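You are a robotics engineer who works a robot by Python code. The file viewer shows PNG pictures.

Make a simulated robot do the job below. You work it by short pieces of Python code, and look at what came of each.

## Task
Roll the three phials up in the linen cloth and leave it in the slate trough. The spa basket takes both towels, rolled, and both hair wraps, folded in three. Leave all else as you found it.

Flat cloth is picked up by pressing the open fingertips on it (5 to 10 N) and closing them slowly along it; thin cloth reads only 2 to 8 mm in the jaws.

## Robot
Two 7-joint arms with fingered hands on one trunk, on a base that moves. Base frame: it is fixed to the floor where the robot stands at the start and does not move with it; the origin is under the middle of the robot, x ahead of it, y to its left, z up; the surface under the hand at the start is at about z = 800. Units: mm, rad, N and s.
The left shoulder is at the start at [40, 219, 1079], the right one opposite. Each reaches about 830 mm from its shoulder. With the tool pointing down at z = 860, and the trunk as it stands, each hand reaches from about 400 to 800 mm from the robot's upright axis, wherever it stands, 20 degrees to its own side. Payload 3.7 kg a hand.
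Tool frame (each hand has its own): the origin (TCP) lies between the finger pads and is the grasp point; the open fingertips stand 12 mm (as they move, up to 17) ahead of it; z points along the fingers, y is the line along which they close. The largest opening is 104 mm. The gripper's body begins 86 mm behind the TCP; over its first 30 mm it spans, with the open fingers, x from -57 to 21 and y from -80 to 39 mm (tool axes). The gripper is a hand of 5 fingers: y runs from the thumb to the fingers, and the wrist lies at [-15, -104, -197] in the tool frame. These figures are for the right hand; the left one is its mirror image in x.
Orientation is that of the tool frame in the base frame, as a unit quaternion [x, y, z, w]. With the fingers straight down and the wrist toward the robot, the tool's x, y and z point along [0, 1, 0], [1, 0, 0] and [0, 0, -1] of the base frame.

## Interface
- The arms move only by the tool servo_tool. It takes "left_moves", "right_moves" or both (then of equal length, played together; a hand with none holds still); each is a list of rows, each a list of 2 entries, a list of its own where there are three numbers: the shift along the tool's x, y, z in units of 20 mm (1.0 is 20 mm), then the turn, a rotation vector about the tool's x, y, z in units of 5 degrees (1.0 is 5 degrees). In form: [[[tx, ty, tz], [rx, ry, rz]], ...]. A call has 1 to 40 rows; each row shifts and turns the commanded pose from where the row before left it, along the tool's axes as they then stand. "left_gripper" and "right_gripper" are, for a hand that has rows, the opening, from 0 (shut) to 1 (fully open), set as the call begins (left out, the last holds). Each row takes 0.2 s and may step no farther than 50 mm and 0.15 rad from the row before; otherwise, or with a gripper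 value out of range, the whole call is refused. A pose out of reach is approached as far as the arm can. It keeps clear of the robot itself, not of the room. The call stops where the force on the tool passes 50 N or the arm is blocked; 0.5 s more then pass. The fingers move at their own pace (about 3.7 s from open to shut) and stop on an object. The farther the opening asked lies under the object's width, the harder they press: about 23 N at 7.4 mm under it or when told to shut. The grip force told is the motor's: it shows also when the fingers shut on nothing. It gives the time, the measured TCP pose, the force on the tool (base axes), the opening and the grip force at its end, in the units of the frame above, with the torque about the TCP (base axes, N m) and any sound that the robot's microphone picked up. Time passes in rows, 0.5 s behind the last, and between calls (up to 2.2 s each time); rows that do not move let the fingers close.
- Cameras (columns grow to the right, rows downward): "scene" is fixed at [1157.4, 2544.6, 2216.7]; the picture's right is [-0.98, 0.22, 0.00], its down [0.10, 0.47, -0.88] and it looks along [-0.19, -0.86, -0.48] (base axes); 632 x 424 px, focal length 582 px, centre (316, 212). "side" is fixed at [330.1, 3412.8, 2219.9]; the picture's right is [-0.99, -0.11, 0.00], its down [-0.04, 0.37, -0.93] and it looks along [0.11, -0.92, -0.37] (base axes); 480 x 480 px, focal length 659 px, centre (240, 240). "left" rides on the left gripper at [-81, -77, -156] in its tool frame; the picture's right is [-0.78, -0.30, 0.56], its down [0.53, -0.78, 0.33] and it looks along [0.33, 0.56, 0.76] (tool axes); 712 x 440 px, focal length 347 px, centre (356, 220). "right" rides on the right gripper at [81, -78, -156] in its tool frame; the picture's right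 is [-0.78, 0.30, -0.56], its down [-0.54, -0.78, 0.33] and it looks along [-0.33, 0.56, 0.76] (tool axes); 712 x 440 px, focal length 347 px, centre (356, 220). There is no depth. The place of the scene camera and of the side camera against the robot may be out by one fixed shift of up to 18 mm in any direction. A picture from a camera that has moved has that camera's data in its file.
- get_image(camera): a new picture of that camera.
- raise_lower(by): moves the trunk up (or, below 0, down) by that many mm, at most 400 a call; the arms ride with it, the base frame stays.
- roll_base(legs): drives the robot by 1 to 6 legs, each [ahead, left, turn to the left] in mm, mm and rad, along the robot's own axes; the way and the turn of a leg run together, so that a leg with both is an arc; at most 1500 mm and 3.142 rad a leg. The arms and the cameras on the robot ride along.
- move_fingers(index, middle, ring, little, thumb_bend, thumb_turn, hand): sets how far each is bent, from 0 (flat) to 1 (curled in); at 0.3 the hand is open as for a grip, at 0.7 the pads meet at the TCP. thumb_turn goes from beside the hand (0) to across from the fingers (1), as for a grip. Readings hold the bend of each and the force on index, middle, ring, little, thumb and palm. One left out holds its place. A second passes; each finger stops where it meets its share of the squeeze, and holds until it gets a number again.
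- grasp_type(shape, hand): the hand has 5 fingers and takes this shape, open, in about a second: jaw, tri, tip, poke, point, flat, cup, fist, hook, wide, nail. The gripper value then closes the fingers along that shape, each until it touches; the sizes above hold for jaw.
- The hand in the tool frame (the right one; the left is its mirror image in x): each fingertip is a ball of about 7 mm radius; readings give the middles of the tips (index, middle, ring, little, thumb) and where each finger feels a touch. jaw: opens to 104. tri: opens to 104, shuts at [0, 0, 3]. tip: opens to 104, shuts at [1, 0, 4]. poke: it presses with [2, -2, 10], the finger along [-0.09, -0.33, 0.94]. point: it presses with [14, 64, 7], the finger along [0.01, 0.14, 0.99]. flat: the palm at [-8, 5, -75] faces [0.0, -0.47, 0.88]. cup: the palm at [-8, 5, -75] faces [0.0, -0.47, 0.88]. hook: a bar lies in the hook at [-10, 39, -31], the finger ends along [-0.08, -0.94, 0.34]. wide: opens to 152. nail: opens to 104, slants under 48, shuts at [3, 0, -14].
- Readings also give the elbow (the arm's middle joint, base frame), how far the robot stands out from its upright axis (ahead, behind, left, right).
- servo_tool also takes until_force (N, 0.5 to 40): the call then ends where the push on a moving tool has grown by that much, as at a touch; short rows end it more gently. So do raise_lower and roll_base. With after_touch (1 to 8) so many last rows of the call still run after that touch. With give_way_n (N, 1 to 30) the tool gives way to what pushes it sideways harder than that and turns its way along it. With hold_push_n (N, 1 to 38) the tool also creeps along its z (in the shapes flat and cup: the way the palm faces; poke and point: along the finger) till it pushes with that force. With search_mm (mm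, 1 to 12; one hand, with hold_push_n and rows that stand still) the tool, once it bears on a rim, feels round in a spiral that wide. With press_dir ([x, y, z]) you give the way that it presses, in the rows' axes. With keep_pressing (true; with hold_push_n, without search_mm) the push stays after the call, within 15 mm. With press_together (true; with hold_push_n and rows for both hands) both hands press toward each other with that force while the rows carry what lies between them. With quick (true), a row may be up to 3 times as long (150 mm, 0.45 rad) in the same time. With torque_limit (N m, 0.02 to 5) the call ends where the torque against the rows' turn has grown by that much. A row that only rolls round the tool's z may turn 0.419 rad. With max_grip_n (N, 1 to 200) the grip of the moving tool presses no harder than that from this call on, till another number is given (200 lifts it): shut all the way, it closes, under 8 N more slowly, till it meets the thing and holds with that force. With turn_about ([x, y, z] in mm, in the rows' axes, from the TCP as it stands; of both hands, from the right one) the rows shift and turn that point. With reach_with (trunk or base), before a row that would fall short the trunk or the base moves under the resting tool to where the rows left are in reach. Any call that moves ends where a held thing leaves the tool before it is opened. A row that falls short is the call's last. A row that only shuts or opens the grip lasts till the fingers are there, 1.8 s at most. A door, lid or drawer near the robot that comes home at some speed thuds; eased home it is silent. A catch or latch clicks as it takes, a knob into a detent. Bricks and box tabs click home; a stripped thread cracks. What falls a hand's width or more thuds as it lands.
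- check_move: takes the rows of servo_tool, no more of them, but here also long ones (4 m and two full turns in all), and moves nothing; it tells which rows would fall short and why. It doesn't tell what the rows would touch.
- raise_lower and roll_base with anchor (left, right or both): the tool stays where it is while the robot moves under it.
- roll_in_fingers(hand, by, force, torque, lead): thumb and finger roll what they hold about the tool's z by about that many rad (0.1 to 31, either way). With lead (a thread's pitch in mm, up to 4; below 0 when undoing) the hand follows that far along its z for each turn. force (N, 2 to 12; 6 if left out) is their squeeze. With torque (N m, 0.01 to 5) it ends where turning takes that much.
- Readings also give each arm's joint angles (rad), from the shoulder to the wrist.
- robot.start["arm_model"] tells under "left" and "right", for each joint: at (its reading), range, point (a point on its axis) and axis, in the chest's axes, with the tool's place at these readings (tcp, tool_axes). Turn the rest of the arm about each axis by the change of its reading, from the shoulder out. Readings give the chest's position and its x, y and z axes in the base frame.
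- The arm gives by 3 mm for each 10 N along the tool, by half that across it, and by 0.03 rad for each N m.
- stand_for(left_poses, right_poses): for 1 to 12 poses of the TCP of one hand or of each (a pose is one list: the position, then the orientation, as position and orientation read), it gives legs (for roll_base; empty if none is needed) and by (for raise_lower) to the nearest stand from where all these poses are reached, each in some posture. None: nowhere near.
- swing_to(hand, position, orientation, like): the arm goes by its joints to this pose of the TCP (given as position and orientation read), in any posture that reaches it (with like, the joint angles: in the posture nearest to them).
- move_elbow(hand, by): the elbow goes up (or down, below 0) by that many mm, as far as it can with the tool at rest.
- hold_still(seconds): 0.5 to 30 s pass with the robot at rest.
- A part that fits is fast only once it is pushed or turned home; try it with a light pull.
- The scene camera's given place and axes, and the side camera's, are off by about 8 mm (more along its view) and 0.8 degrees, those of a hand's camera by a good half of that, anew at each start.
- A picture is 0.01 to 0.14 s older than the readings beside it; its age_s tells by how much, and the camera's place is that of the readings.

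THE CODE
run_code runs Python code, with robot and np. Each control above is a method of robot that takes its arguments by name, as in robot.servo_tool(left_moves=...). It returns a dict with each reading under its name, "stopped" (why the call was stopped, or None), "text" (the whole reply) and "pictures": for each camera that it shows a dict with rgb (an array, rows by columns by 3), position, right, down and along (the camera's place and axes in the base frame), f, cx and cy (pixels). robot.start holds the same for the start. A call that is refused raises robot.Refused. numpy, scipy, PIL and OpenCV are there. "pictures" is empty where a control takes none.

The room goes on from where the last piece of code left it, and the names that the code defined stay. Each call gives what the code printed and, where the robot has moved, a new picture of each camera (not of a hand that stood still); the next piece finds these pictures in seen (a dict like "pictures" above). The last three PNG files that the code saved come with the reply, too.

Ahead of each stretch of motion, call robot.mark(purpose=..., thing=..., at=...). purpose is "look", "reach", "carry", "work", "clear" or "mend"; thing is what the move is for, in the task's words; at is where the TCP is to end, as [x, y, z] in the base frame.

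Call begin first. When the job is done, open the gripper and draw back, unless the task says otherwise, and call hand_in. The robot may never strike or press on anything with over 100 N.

Request:
begin()

```text
The code runs in /workdir/runs/start0.
t: 0.0
left_position: [336.2, 424.7, 946.8]
left_orientation: [0.71, 0.704, -0.003, 0.0]
left_force: [0.0, 0.0, 0.0]
left_wrist_torque: [0.0, 0.0, 0.0]
left_grip_width: 103.6
left_grip_force: 0.0
left_shape: jaw
left_bend: [0.3, 0.3, 0.3, 0.3, 0.3, 0.97]
left_finger forces: [0.0, 0.0, 0.0, 0.0, 0.0, 0.0]
left_fingertips: [[-5.9, 57.7, 2.3], [10.6, 59.1, 4.0], [27.9, 59.5, -0.6], [43.3, 56.9, -18.6], [0.1, -58.9, 1.8]]
left_joint angles: [-0.33, 1.145, 0.911, 2.253, 1.328, -1.637, 0.323]
left_elbow: [14.0, 515.1, 963.9]
right_position: [506.1, 30.5, 949.4]
right_orientation: [0.708, 0.706, 0.001, -0.001]
right_force: [0.0, 0.0, 0.0]
right_wrist_torque: [0.0, 0.0, 0.0]
right_grip_width: 103.6
right_grip_force: 0.0
right_shape: jaw
right_bend: [0.3, 0.3, 0.3, 0.3, 0.3, 0.97]
right_finger forces: [0.0, 0.1, 0.0, 0.0, 0.1, 0.0]
right_fingertips: [[6.2, 58.4, 3.3], [-11.4, 59.3, 4.1], [-28.4, 58.7, 0.1], [-43.7, 57.5, -19.6], [-0.5, -58.9, 2.0]]
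right_joint angles: [1.541, 0.215, -1.314, 1.695, -2.22, 1.714, -1.792]
right_elbow: [353.8, -268.1, 1074.0]
trunk travel left (down, up): [-316.0, 156.0]
robot x, y, heading: [-1.8, 2.0, 0.002]
stands out: [580.0, 390.0, 580.0, 330.0]
chest position: [1.1, 2.1, 1078.0]
chest axes: [[1.0, 0.0, -0.001], [0.0, 1.0, -0.002], [0.001, 0.002, 1.0]]
at 0 s; pictures: scene, right, left, side
```

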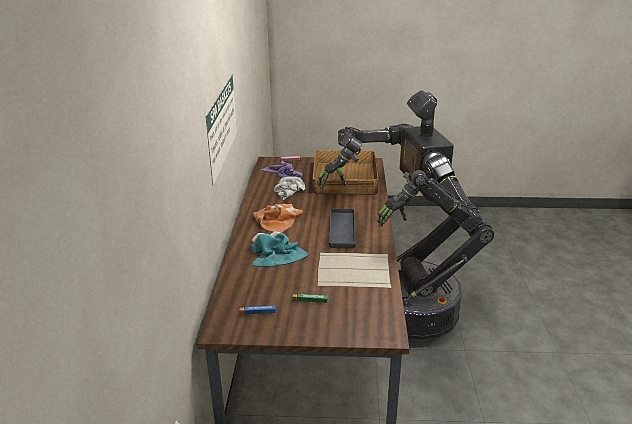

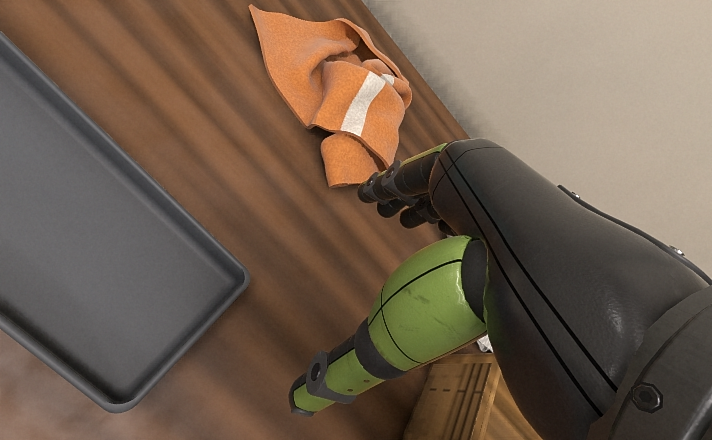

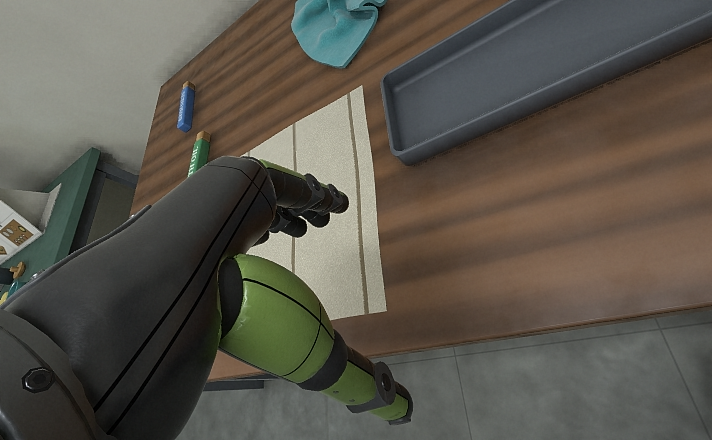

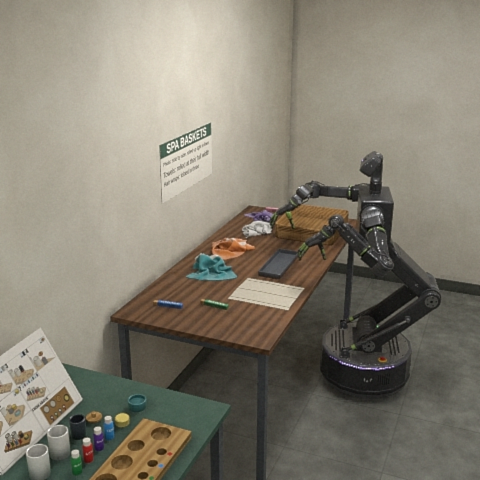

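```python
from PIL import Image
import cv2, json
print(robot.start.keys())
print(robot.start['text'][:3000])
P=robot.start['pictures']
for k,v in P.items():
    print(k,{a:(b if a!='rgb' else b.shape) for a,b in v.items()})
def crop(img,box,s,name):
    im=Image.fromarray(img).crop(box)
    im=im.resize((int(im.width*s),int(im.height*s)),Image.LANCZOS); im.save(name)
crop(P['scene']['rgb'],(190,130,430,370),5,'a.png')
crop(P['side']['rgb'],(150,110,230,210),10,'b.png')
crop(P['side']['rgb'],(100,180,380,370),4.5,'c.png')
print(json.dumps(robot.start['arm_model'],default=str))
```

```text
dict_keys(['stopped', 'text', 't', 'left_position', 'left_orientation', 'left_force', 'left_wrist_torque', 'left_grip_width', 'left_grip_force', 'left_shape', 'left_bend', 'left_finger forces', 'left_fingertips', 'left_joint angles', 'left_elbow', 'right_position', 'right_orientation', 'right_force', 'right_wrist_torque', 'right_grip_width', 'right_grip_force', 'right_shape', 'right_bend', 'right_finger forces', 'right_fingertips', 'right_joint angles', 'right_elbow', 'trunk travel left (down, up)', 'robot x, y, heading', 'stands out', 'chest position', 'chest axes', 'pictures', 'arm_model'])
t: 0.0
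left_position: [336.2, 424.7, 946.8]
left_orientation: [0.71, 0.704, -0.003, 0.0]
left_force: [0.0, 0.0, 0.0]
left_wrist_torque: [0.0, 0.0, 0.0]
left_grip_width: 103.6
left_grip_force: 0.0
left_shape: jaw
left_bend: [0.3, 0.3, 0.3, 0.3, 0.3, 0.97]
left_finger forces: [0.0, 0.0, 0.0, 0.0, 0.0, 0.0]
left_fingertips: [[-5.9, 57.7, 2.3], [10.6, 59.1, 4.0], [27.9, 59.5, -0.6], [43.3, 56.9, -18.6], [0.1, -58.9, 1.8]]
left_joint angles: [-0.33, 1.145, 0.911, 2.253, 1.328, -1.637, 0.323]
left_elbow: [14.0, 515.1, 963.9]
right_position: [506.1, 30.5, 949.4]
right_orientation: [0.708, 0.706, 0.001, -0.001]
right_force: [0.0, 0.0, 0.0]
right_wrist_torque: [0.0, 0.0, 0.0]
right_grip_width: 103.6
right_grip_force: 0.0
right_shape: jaw
right_bend: [0.3, 0.3, 0.3, 0.3, 0.3, 0.97]
right_finger forces: [0.0, 0.1, 0.0, 0.0, 0.1, 0.0]
right_fingertips: [[6.2, 58.4, 3.3], [-11.4, 59.3, 4.1], [-28.4, 58.7, 0.1], [-43.7, 57.5, -19.6], [-0.5, -58.9, 2.0]]
right_joint angles: [1.541, 0.215, -1.314, 1.695, -2.22, 1.714, -1.792]
right_elbow: [353.8, -268.1, 1074.0]
trunk travel left (down, up): [-316.0, 156.0]
robot x, y, heading: [-1.8, 2.0, 0.002]
stands out: [580.0, 390.0, 580.0, 330.0]
chest position: [1.1, 2.1, 1078.0]
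chest axes: [[1.0, 0.0, -0.001], [0.0, 1.0, -0.002], [0.001, 0.002, 1.0]]
scene {'position': array([1157.4, 2544.6, 2216.7]), 'right': array([-0.9757,  0.2189,  0.    ]), 'down': array([ 0.105 ,  0.4682, -0.8774]), 'along': array([-0.1921, -0.8561, -0.4798]), 'f': 582.5, 'cx': 316.0, 'cy': 212.0, 'age_s': 0.083, 'rgb': (424, 632, 3)}
right {'position': array([ 429.4,  112.2, 1105.7]), 'right': array([ 0.2928, -0.7795,  0.5537]), 'down': array([-0.7786, -0.5306, -0.3352]), 'along': array([ 0.555 , -0.333 , -0.7623]), 'f': 346.6, 'cx': 356.0, 'cy': 220.0, 'age_s': 0.046, 'rgb': (440, 712, 3)}
left {'position': array([ 257.7,  344.7, 1102.3]), 'right': array([-0.305 , -0.7749, -0.5536]), 'down': array([-0.7733,  0.5408, -0.3309]), 'along': array([ 0.5558,  0.3272, -0.7642]), 'f': 346.6, 'cx': 356.0, 'cy': 220.0, 'age_s': 0.025, 'rgb': (440, 712, 3)}
side {'position': array([ 330.1, 3412.8, 2219.9]), 'right': array([-0.9935, -0.1135,  0.    ]), 'down': array([-0.042 ,  0.3673, -0.9291]), 'along': array([ 0.1054, -0.9231, -0.3697]), 'f': 659.4, 'cx': 240.0, 'cy': 240.0, 'age_s': 0.076, 'rgb': (480, 480, 3)}
{"left": {"at": [-0.32952, 1.14494, 0.91106, 2.2527, 1.32889, -1.63677, 0.32219], "range": [[-1.15192, 2.96706], [-0.40143, 2.56563], [-2.56563, 2.56563], [0.03491, 2.51327], [-2.86234, 2.86234], [-2.00713, 2.00713], [-3.00197, 3.00197]], "point": [[39.0, 148.5, 0.9], [39.0, 217.0, 1.1], [26.3, 303.8, -36.0], [12.9, 512.7, -112.7], [88.1, 500.7, -54.5], [230.4, 436.7, 69.2], [263.4, 436.4, 25.2]], "axis": [[0.0, -1.0, -0.002], [0.9465, 0.0006, -0.3226], [0.1333, -0.9115, 0.3892], [0.5677, -0.2517, -0.7838], [-0.7146, 0.3219, -0.621], [-0.2607, -0.9464, -0.1906], [-0.6005, 0.0044, 0.7996]], "slides": [false, false, false, false, false, false, false], "tcp": [334.4, 420.9, -128.3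], "tool_axes": [[0.008, 1.0, 0.0005], [1.0, -0.008, -0.0016], [-0.0016, 0.0005, -1.0]]}, "right": {"at": [1.5406, 0.21398, -1.31336, 1.69506, -2.22076, 1.71356, -1.7921], "range": [[-1.15192, 2.96706], [-0.40143, 2.56563], [-2.56563, 2.56563], [0.03491, 2.51327], [-2.86234, 2.86234], [-2.00713, 2.00713], [-3.00197, 3.00197]], "point": [[39.0, -152.7, 0.3], [39.0, -221.3, 0.2], [131.9, -241.5, -2.6], [353.1, -269.7, -4.0], [381.4, -181.3, 19.6], [399.3, 10.5, 69.8], [432.5, 10.8, 26.0]], "axis": [[0.0, -1.0, -0.002], [-0.0293, 0.002, -0.9996], [0.9768, -0.2124, -0.029], [-0.0257, -0.2506, 0.9677], [0.09, 0.9635, 0.2519], [-0.777, 0.2262, -0.5874], [0.6038, 0.0044, -0.7971]], "slides": [false, false, false, false, false, false, false], "tcp": [504.3, 26.7, -127.1], "tool_axes": [[0.0028, 1.0, 0.0076], [1.0, -0.0029, 0.0025], [0.0025, 0.0076, -1.0]]}}
at 0 s; pictures: a.png, b.png, c.png
```

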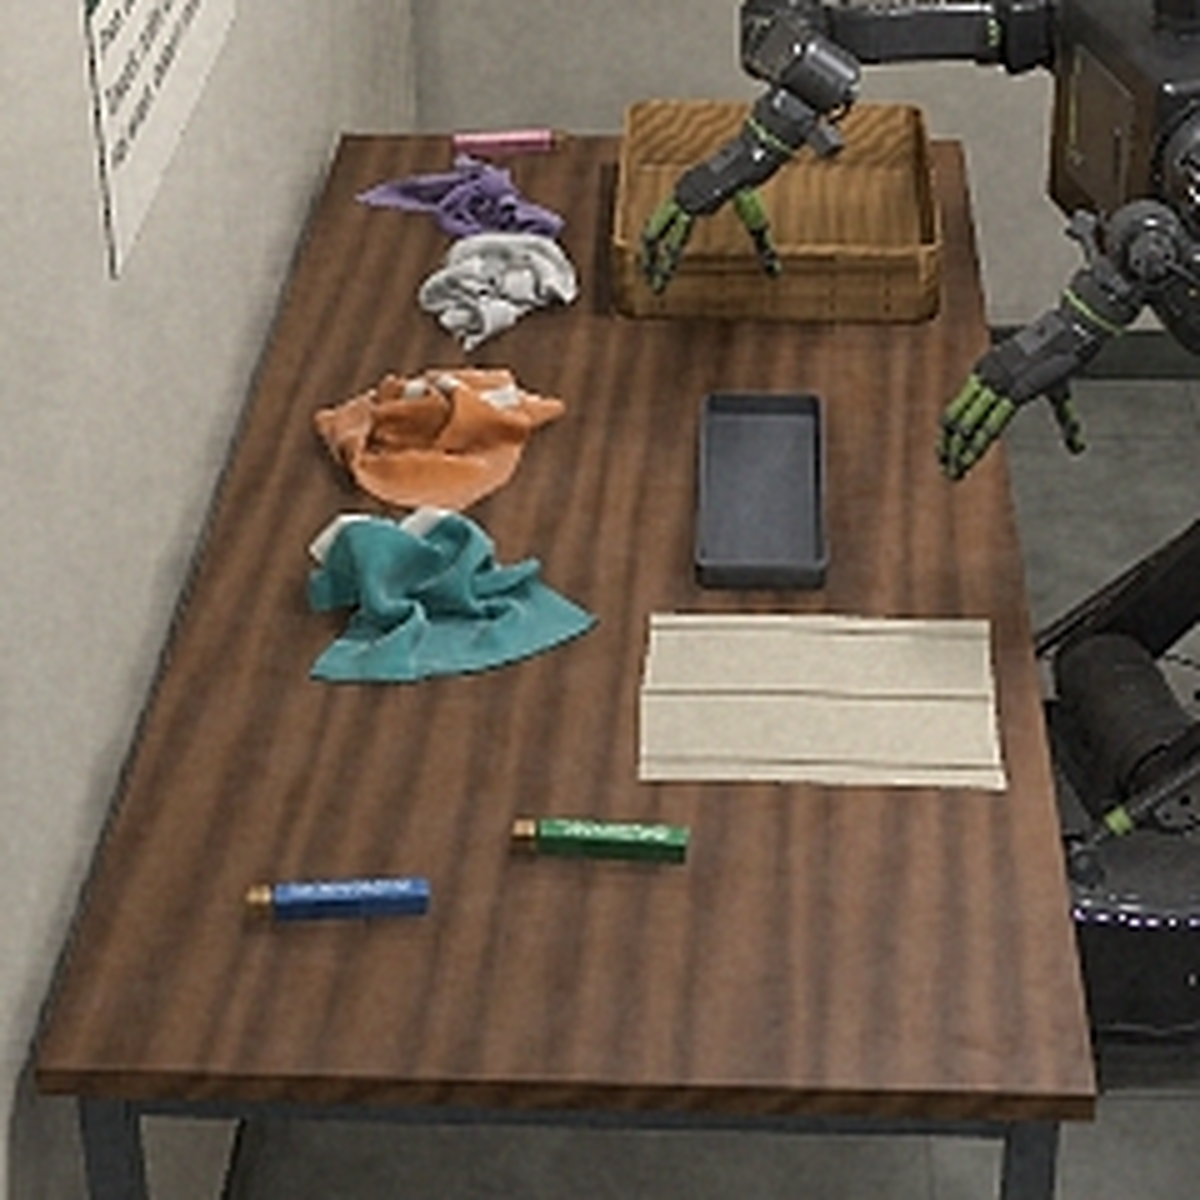

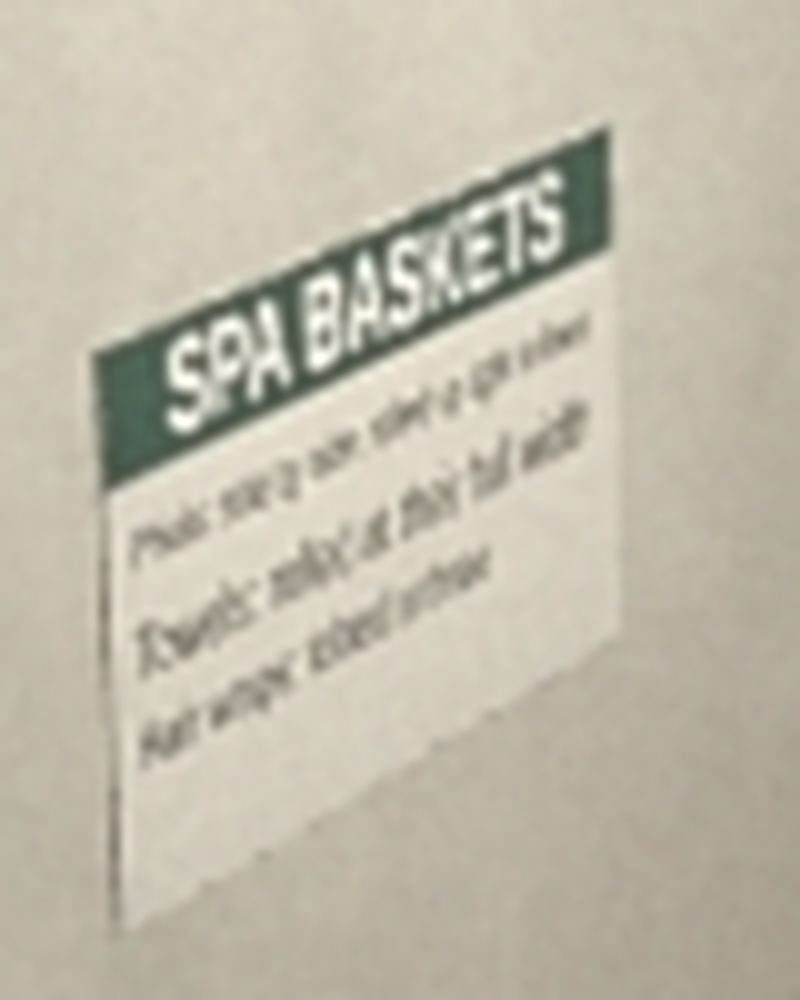

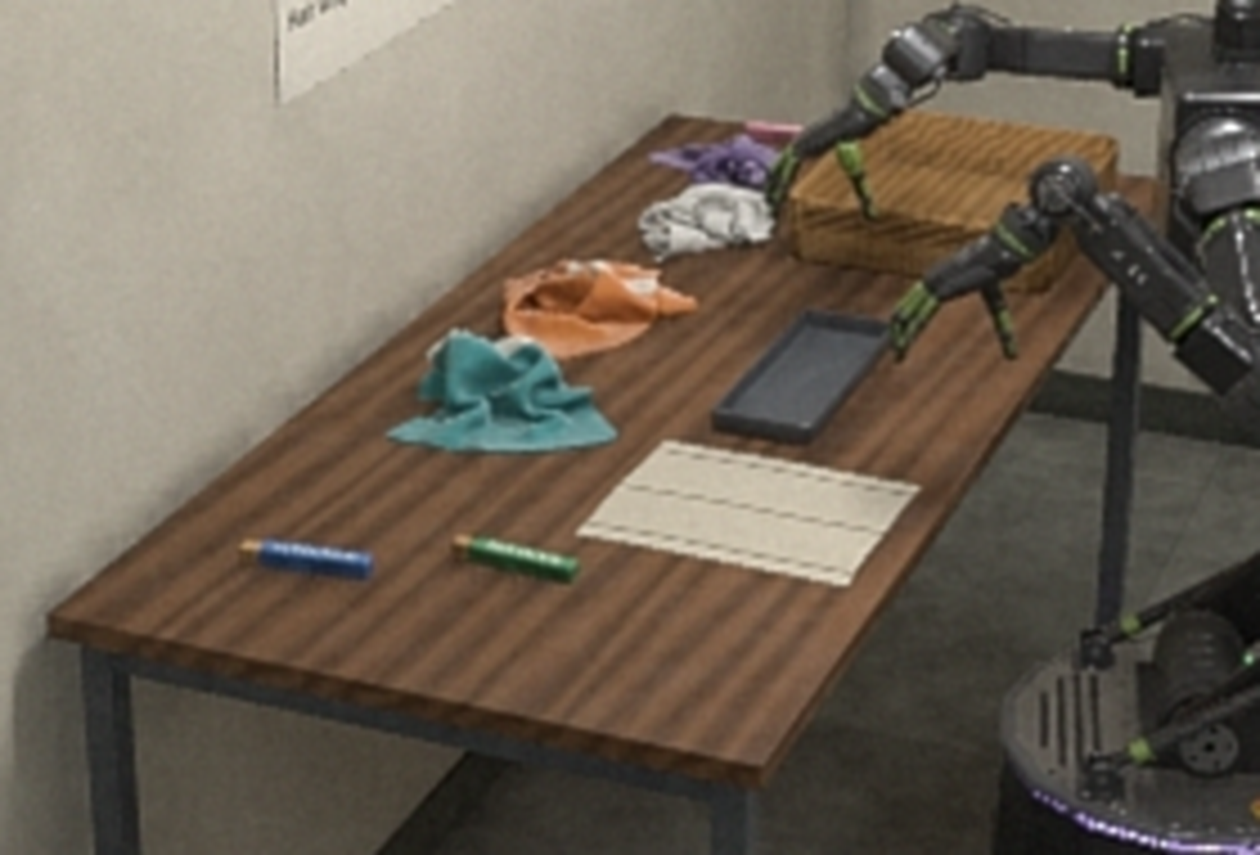

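```python
def grab(cam,n=1):
    ims=[]
    for i in range(n):
        r=robot.get_image(camera=cam)
        p=r['pictures'][cam]; ims.append(p['rgb'].astype(float))
    p=dict(p); p['rgb']=np.clip(np.mean(ims,0),0,255).astype(np.uint8); return p
def proj(p,X):
    X=np.asarray(X,float); d=X-p['position']
    z=d@p['along']; return np.stack([p['cx']+p['f']*(d@p['right'])/z, p['cy']+p['f']*(d@p['down'])/z],-1)
def ray(p,u,v):
    d=p['along']+p['right']*(u-p['cx'])/p['f']+p['down']*(v-p['cy'])/p['f']; return d/np.linalg.norm(d)
def onz(p,u,v,z=800):
    d=ray(p,u,v); t=(z-p['position'][2])/d[2]; return p['position']+t*d
def tri(obs):
    A=np.zeros((3,3));b=np.zeros(3)
    for p,u,v in obs:
        d=ray(p,u,v);M=np.eye(3)-np.outer(d,d);A+=M;b+=M@p['position']
    X=np.linalg.solve(A,b)
    return X,[np.linalg.norm(np.cross(X-p['position'],ray(p,u,v))) for p,u,v in obs]
from PIL import ImageDraw
def ortho(p,x0,x1,y0,y1,z=800,s=1.0,grid=100,name=None):
    # picture: up = +x, left = +y
    W=int((y1-y0)*s);H=int((x1-x0)*s)
    yy=y1-(np.arange(W)+.5)/s; xx=x1-(np.arange(H)+.5)/s
    X=np.stack(np.broadcast_arrays(xx[:,None],yy[None,:],z),-1).astype(float)
    uv=proj(p,X).astype(np.float32)
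    behind=((X-p['position'])@p['along'])<=0
    uv[behind]=-100
    im=cv2.remap(p['rgb'],uv[...,0]-.5,uv[...,1]-.5,cv2.INTER_CUBIC)
    im=Image.fromarray(im)
    if grid:
        d=ImageDraw.Draw(im,'RGBA')
        for x in np.arange(np.ceil(x0/grid)*grid,x1,grid):
            d.line([(0,(x1-x)*s),(W,(x1-x)*s)],fill=(255,255,0,70)); d.text((2,(x1-x)*s-11),str(int(x)),fill=(255,255,0,255))
        for y in np.arange(np.ceil(y0/grid)*grid,y1,grid):
            d.line([((y1-y)*s,0),((y1-y)*s,H)],fill=(255,255,0,70)); d.text(((y1-y)*s+2,2),str(int(y)),fill=(255,255,0,255))
    if name: im.save(name)
    return im
S0=grab('scene',8); D0=grab('side',8)
a=ortho(S0,150,1200,-1000,1300,800,0.65); b=ortho(D0,150,1200,-1000,1300,800,0.65)
a.save('a.png'); b.save('b.png')
src=np.float32([[159.3,145.3],[211,122.6],[212,173],[162,203.5]])
M=cv2.getPerspectiveTransform(src,np.float32([[0,0],[900,0],[900,500],[0,500]]))
s1=cv2.warpPerspective(D0['rgb'],M,(900,500),flags=cv2.INTER_CUBIC)
Image.fromarray(s1).save('c.png')
```

```text
at 0 s; pictures: a.png, b.png, c.png
```

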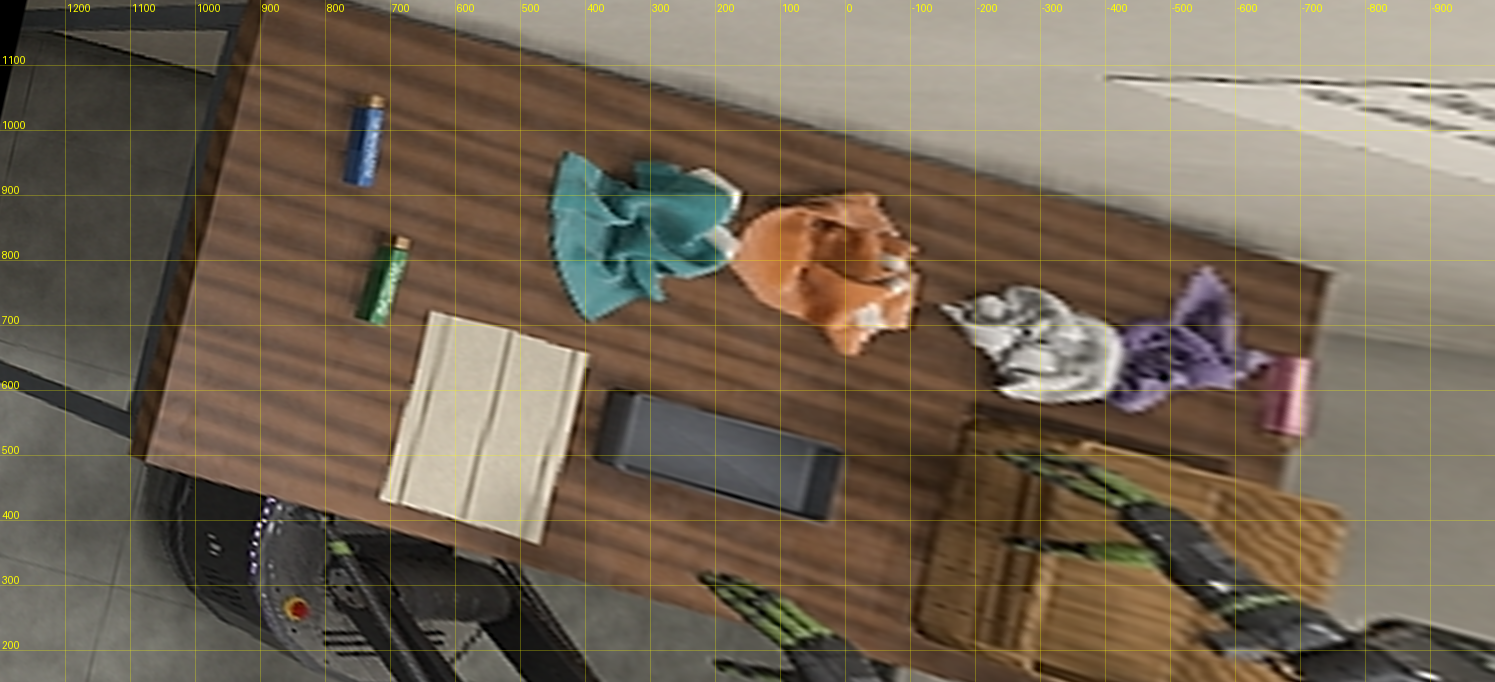

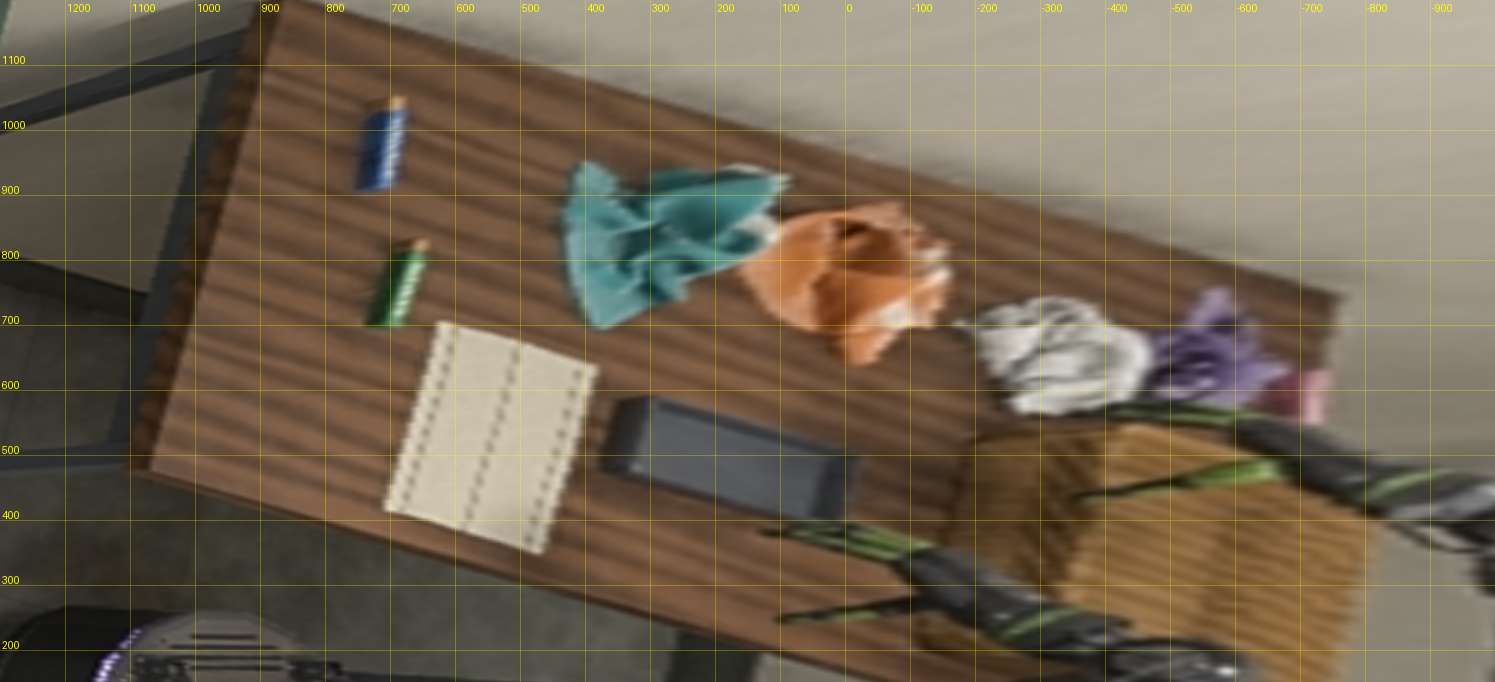

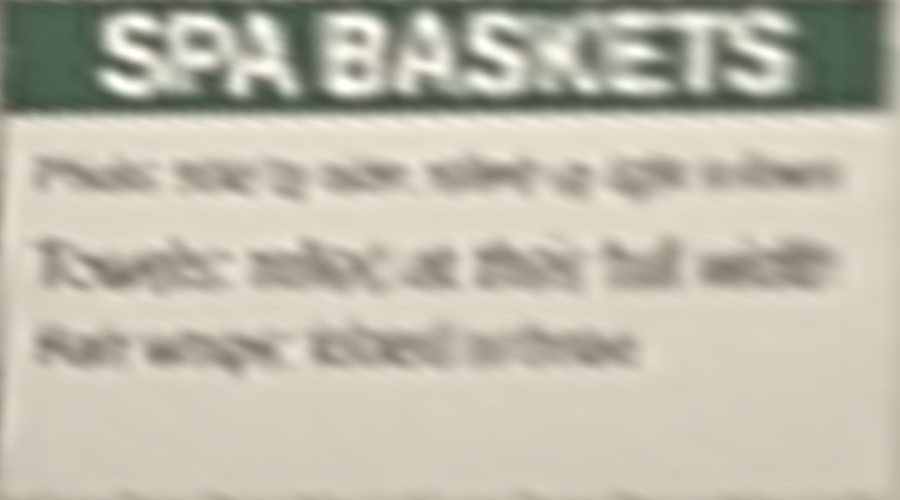

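```python
L0=grab('left',4); R0=grab('right',4)
ortho(L0,200,1200,-100,1200,800,1.0,name='a.png'); ortho(R0,100,1100,-400,500,800,1.0,name='b.png')
crop(L0['rgb'],(130,0,480,220),4,'c.png')
```

```text
at 0 s; pictures: a.png, b.png, c.png
```

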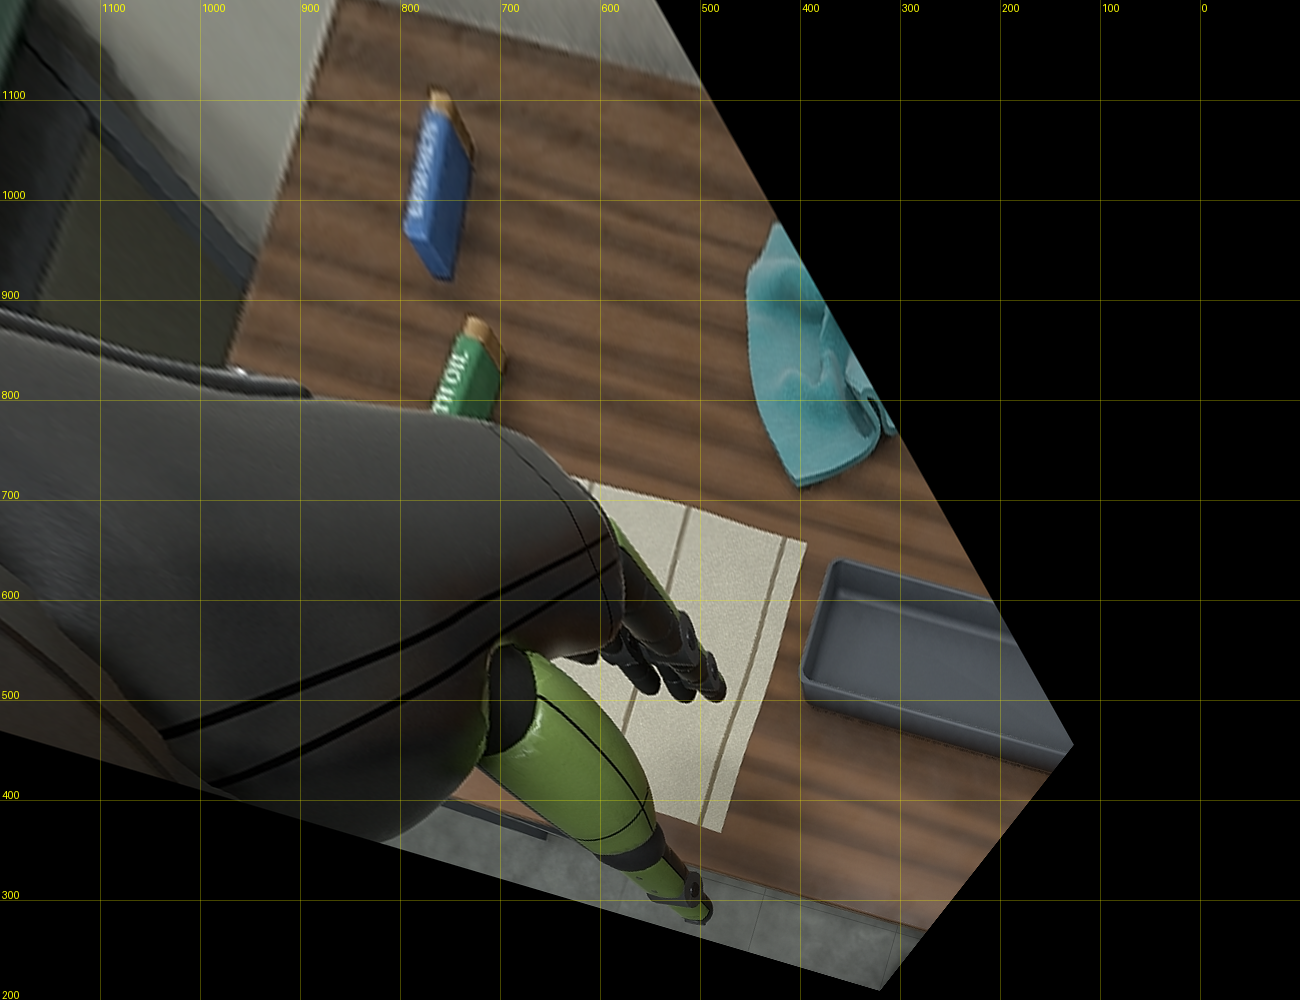

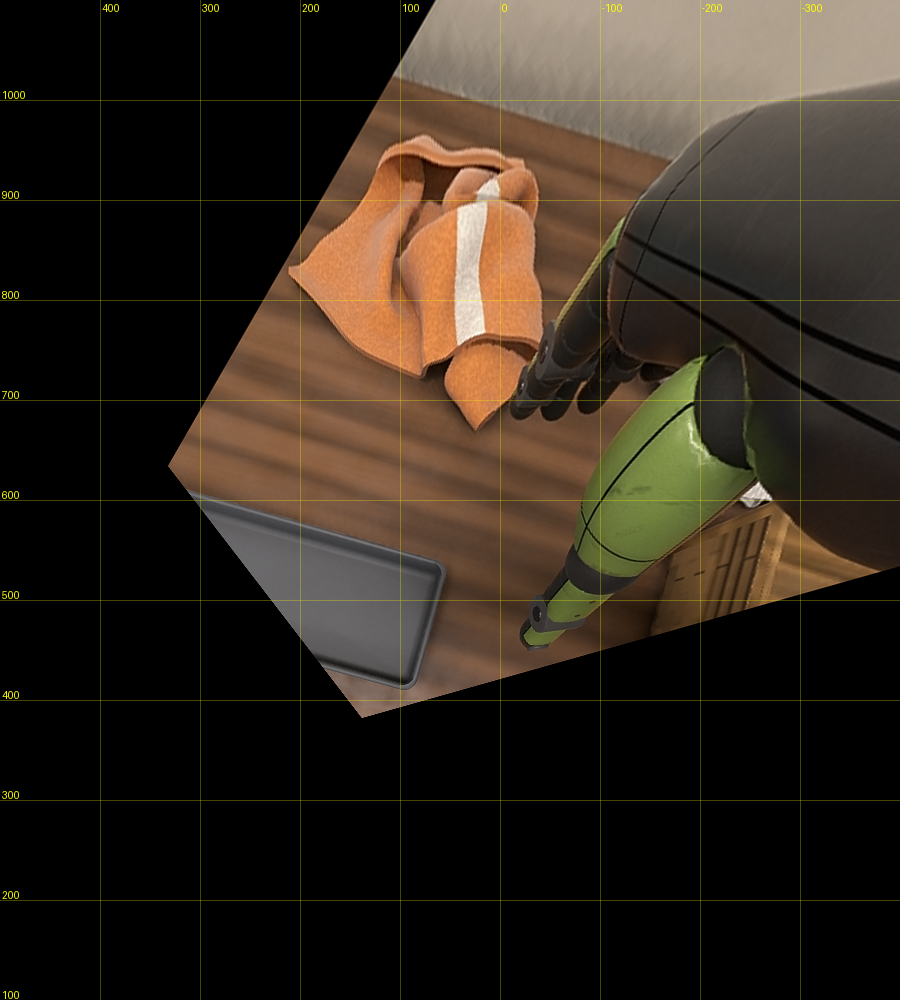

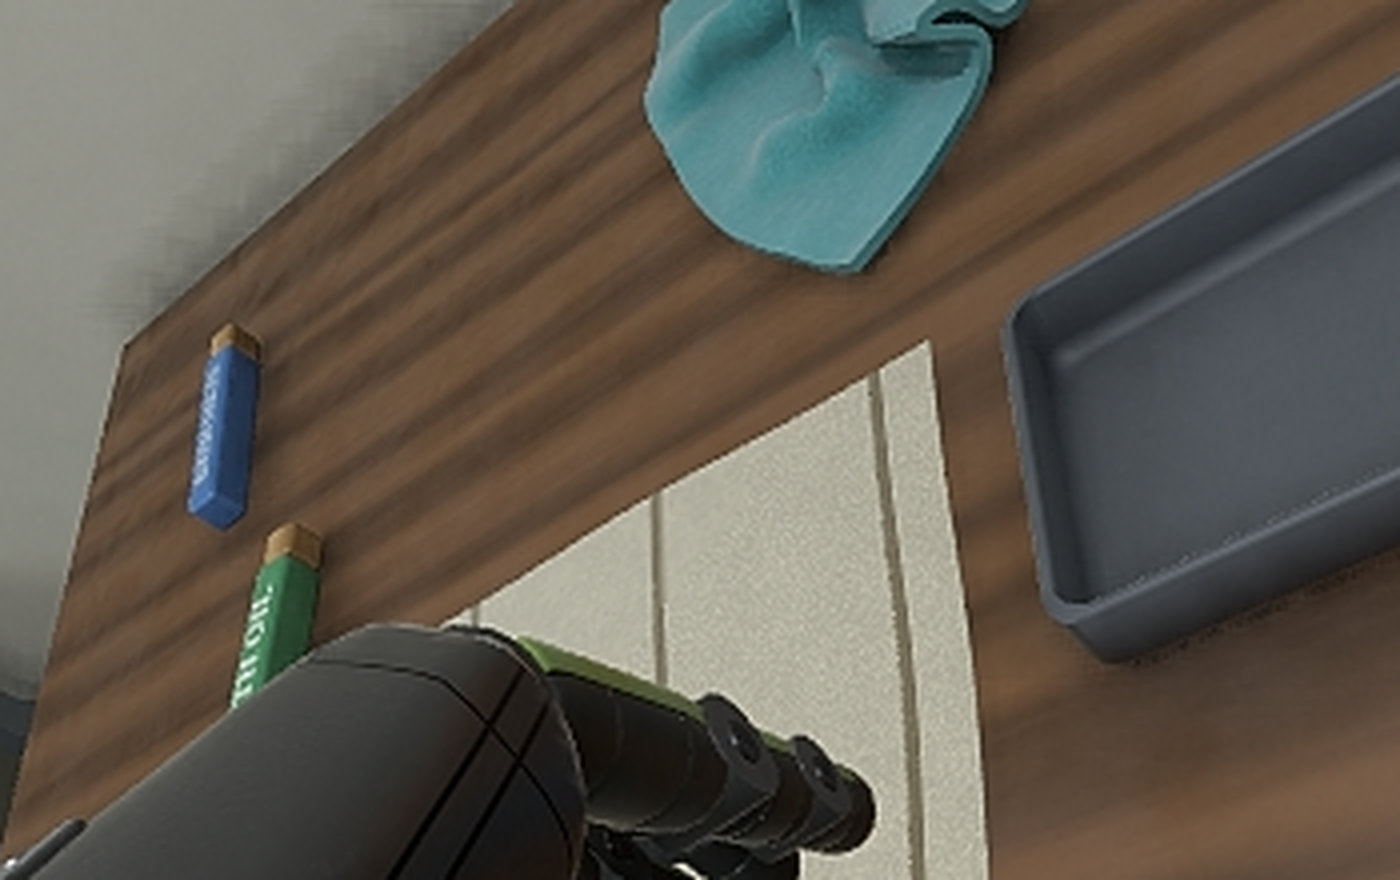

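```python
def zoom(p,box,s,name,step=10,marks=None):
    img=p['rgb'] if isinstance(p,dict) else p
    im=Image.fromarray(img).crop(box); im=im.resize((int(im.width*s),int(im.height*s)),Image.BICUBIC)
    d=ImageDraw.Draw(im,'RGBA')
    if step:
        for u in range(int(np.ceil(box[0]/step)*step),box[2],step):
            d.line([((u-box[0])*s,0),((u-box[0])*s,im.height)],fill=(255,255,0,45)); d.text(((u-box[0])*s+2,2),str(u),fill=(255,255,0,255))
        for v in range(int(np.ceil(box[1]/step)*step),box[3],step):
            d.line([(0,(v-box[1])*s),(im.width,(v-box[1])*s)],fill=(255,255,0,45)); d.text((2,(v-box[1])*s+2),str(v),fill=(255,255,0,255))
    if marks is not None:
        for u,v in marks:
            x=(u-box[0])*s;y=(v-box[1])*s; d.ellipse([x-3,y-3,x+3,y+3],outline=(255,0,0,255))
    if name: im.save(name)
    return im
zoom(L0,(160,70,230,185),9,'a.png'); zoom(S0,(232,280,340,322),12,'b.png'); zoom(S0,(250,145,330,205),14,'c.png')
```

```text
at 0 s; pictures: a.png, b.png, c.png
```

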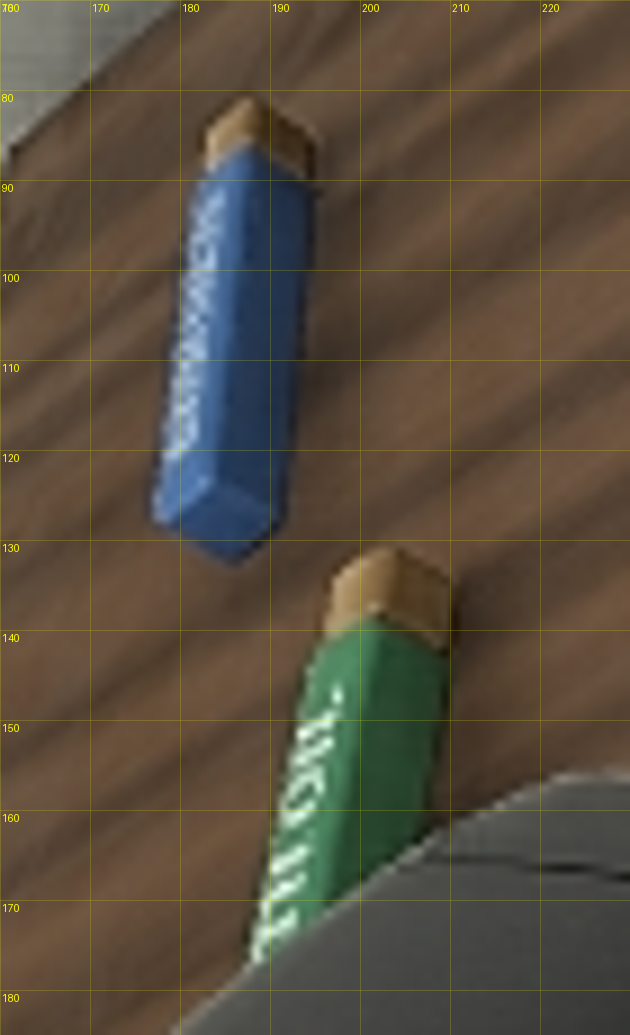

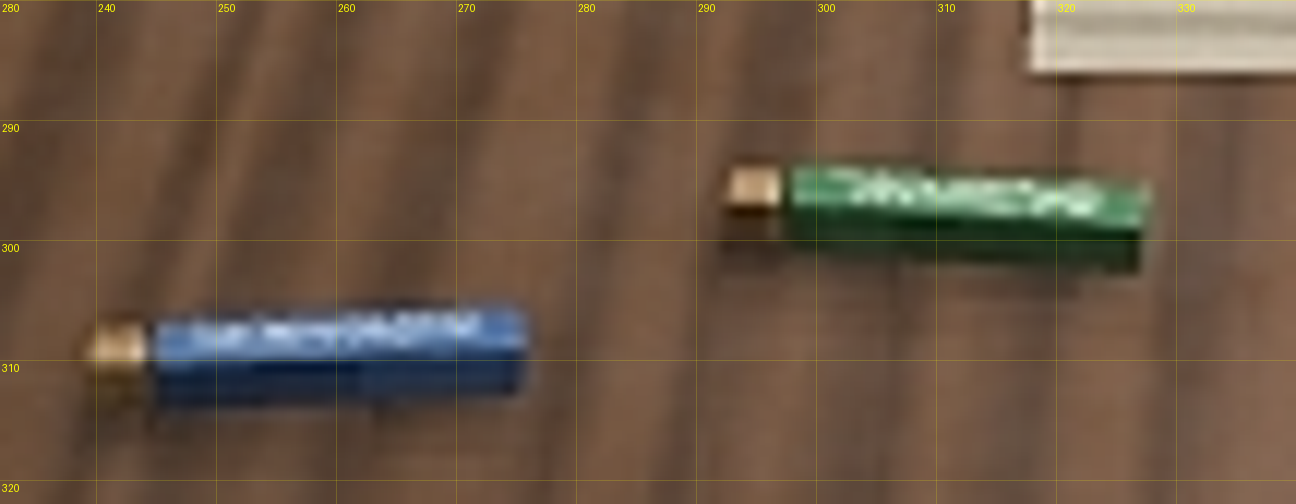

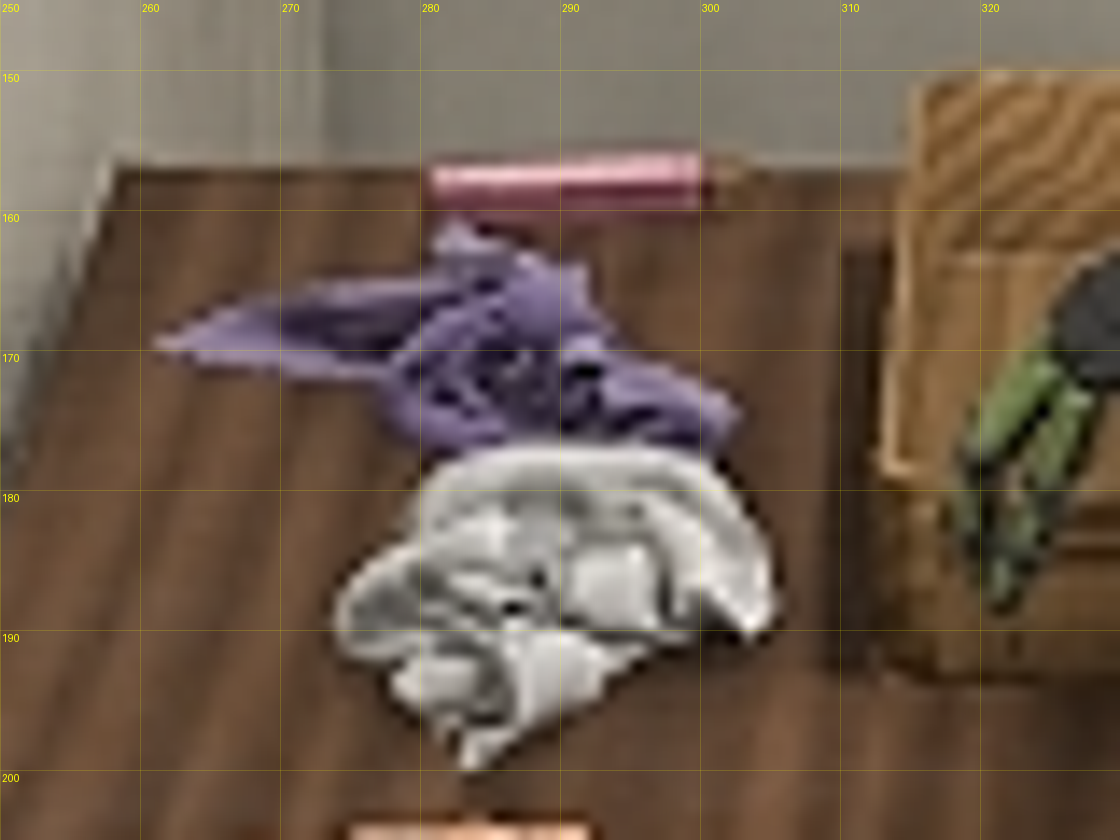

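```python
np.set_printoptions(precision=1,suppress=True,linewidth=160)
# table corners in the scene picture
for n,(u,v) in dict(fl=(408.8,349),bl=(197.3,343.8),br=(258,157),fr=(382.2,158.2)).items(): print(n,onz(S0,u,v))
for n,(u,v,z) in dict(blue_bot_a=(274.8,312.7,800),blue_bot_b=(245,314,800),blue_top_near=(275.6,309,820),blue_top_far=(275.7,305.7,820),blue_cap=(239.5,309,819),
   gr_a=(327,302.8,800),gr_b=(297.5,300.8,800),gr_tn=(327.3,299,820),gr_tf=(327.6,295.6,820),gr_cap=(292.5,295.5,819),
   pk_a=(281,161,800),pk_b=(300,160.2,800),pk_ta=(280.8,157.8,820),pk_tb=(300,157,820),pk_cap=(304,157,819)).items(): print(n,onz(S0,u,v,z))
print('L blue', onz(L0,186,132.7),onz(L0,191.5,128.3),onz(L0,183.5,123,820),onz(L0,177,127.5,820),onz(L0,187.5,86.3,820),onz(L0,194.7,90.5))
print('L green', onz(L0,201.3,138.2,820),onz(L0,195.5,142,820),onz(L0,209.6,142.3),onz(L0,203.5,131,819),onz(L0,197,134.5,819))
zoom(S0,(308,140,400,296),7,'a.png'); zoom(L0,(340,60,450,180),8,'b.png'); zoom(R0,(90,240,270,425),5,'c.png')
```

```text
fl [ 490.8 1076.4  800. ]
bl [1221.1  884.7  800. ]
br [ 783.2 -746.3  800. ]
fr [  46.5 -562.1  800. ]
blue_bot_a [922.  770.8 800. ]
blue_bot_b [1034.9  753.6  800. ]
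blue_top_near [918.8 774.3 820. ]
blue_top_far [915.1 754.3 820. ]
blue_cap [1053.6  742.8  819. ]
gr_a [711.3 754.7 800. ]
gr_b [822.4 716.6 800. ]
gr_tn [710.7 756.7 820. ]
gr_tf [704.4 735.6 820. ]
gr_cap [839.6 703.2 819. ]
pk_a [ 655.8 -655.4  800. ]
pk_b [ 541.6 -642.1  800. ]
pk_ta [ 656.1 -657.7  820. ]
pk_tb [ 540.9 -644.3  820. ]
pk_cap [ 516.9 -641.3  819. ]
L blue [922.5 766.4 800. ] [918.8 747.8 800. ] [916.3 744.9 820. ] [923.4 766.8 820. ] [1027.8  725.3  820. ] [1036.6  728.2  800. ]
L green [820.  695.4 820. ] [825.1 712.3 820. ] [826.3 698.1 800. ] [835.5 688.9 819. ] [843.6 707.8 819. ]
at 0 s; pictures: a.png, b.png, c.png
```

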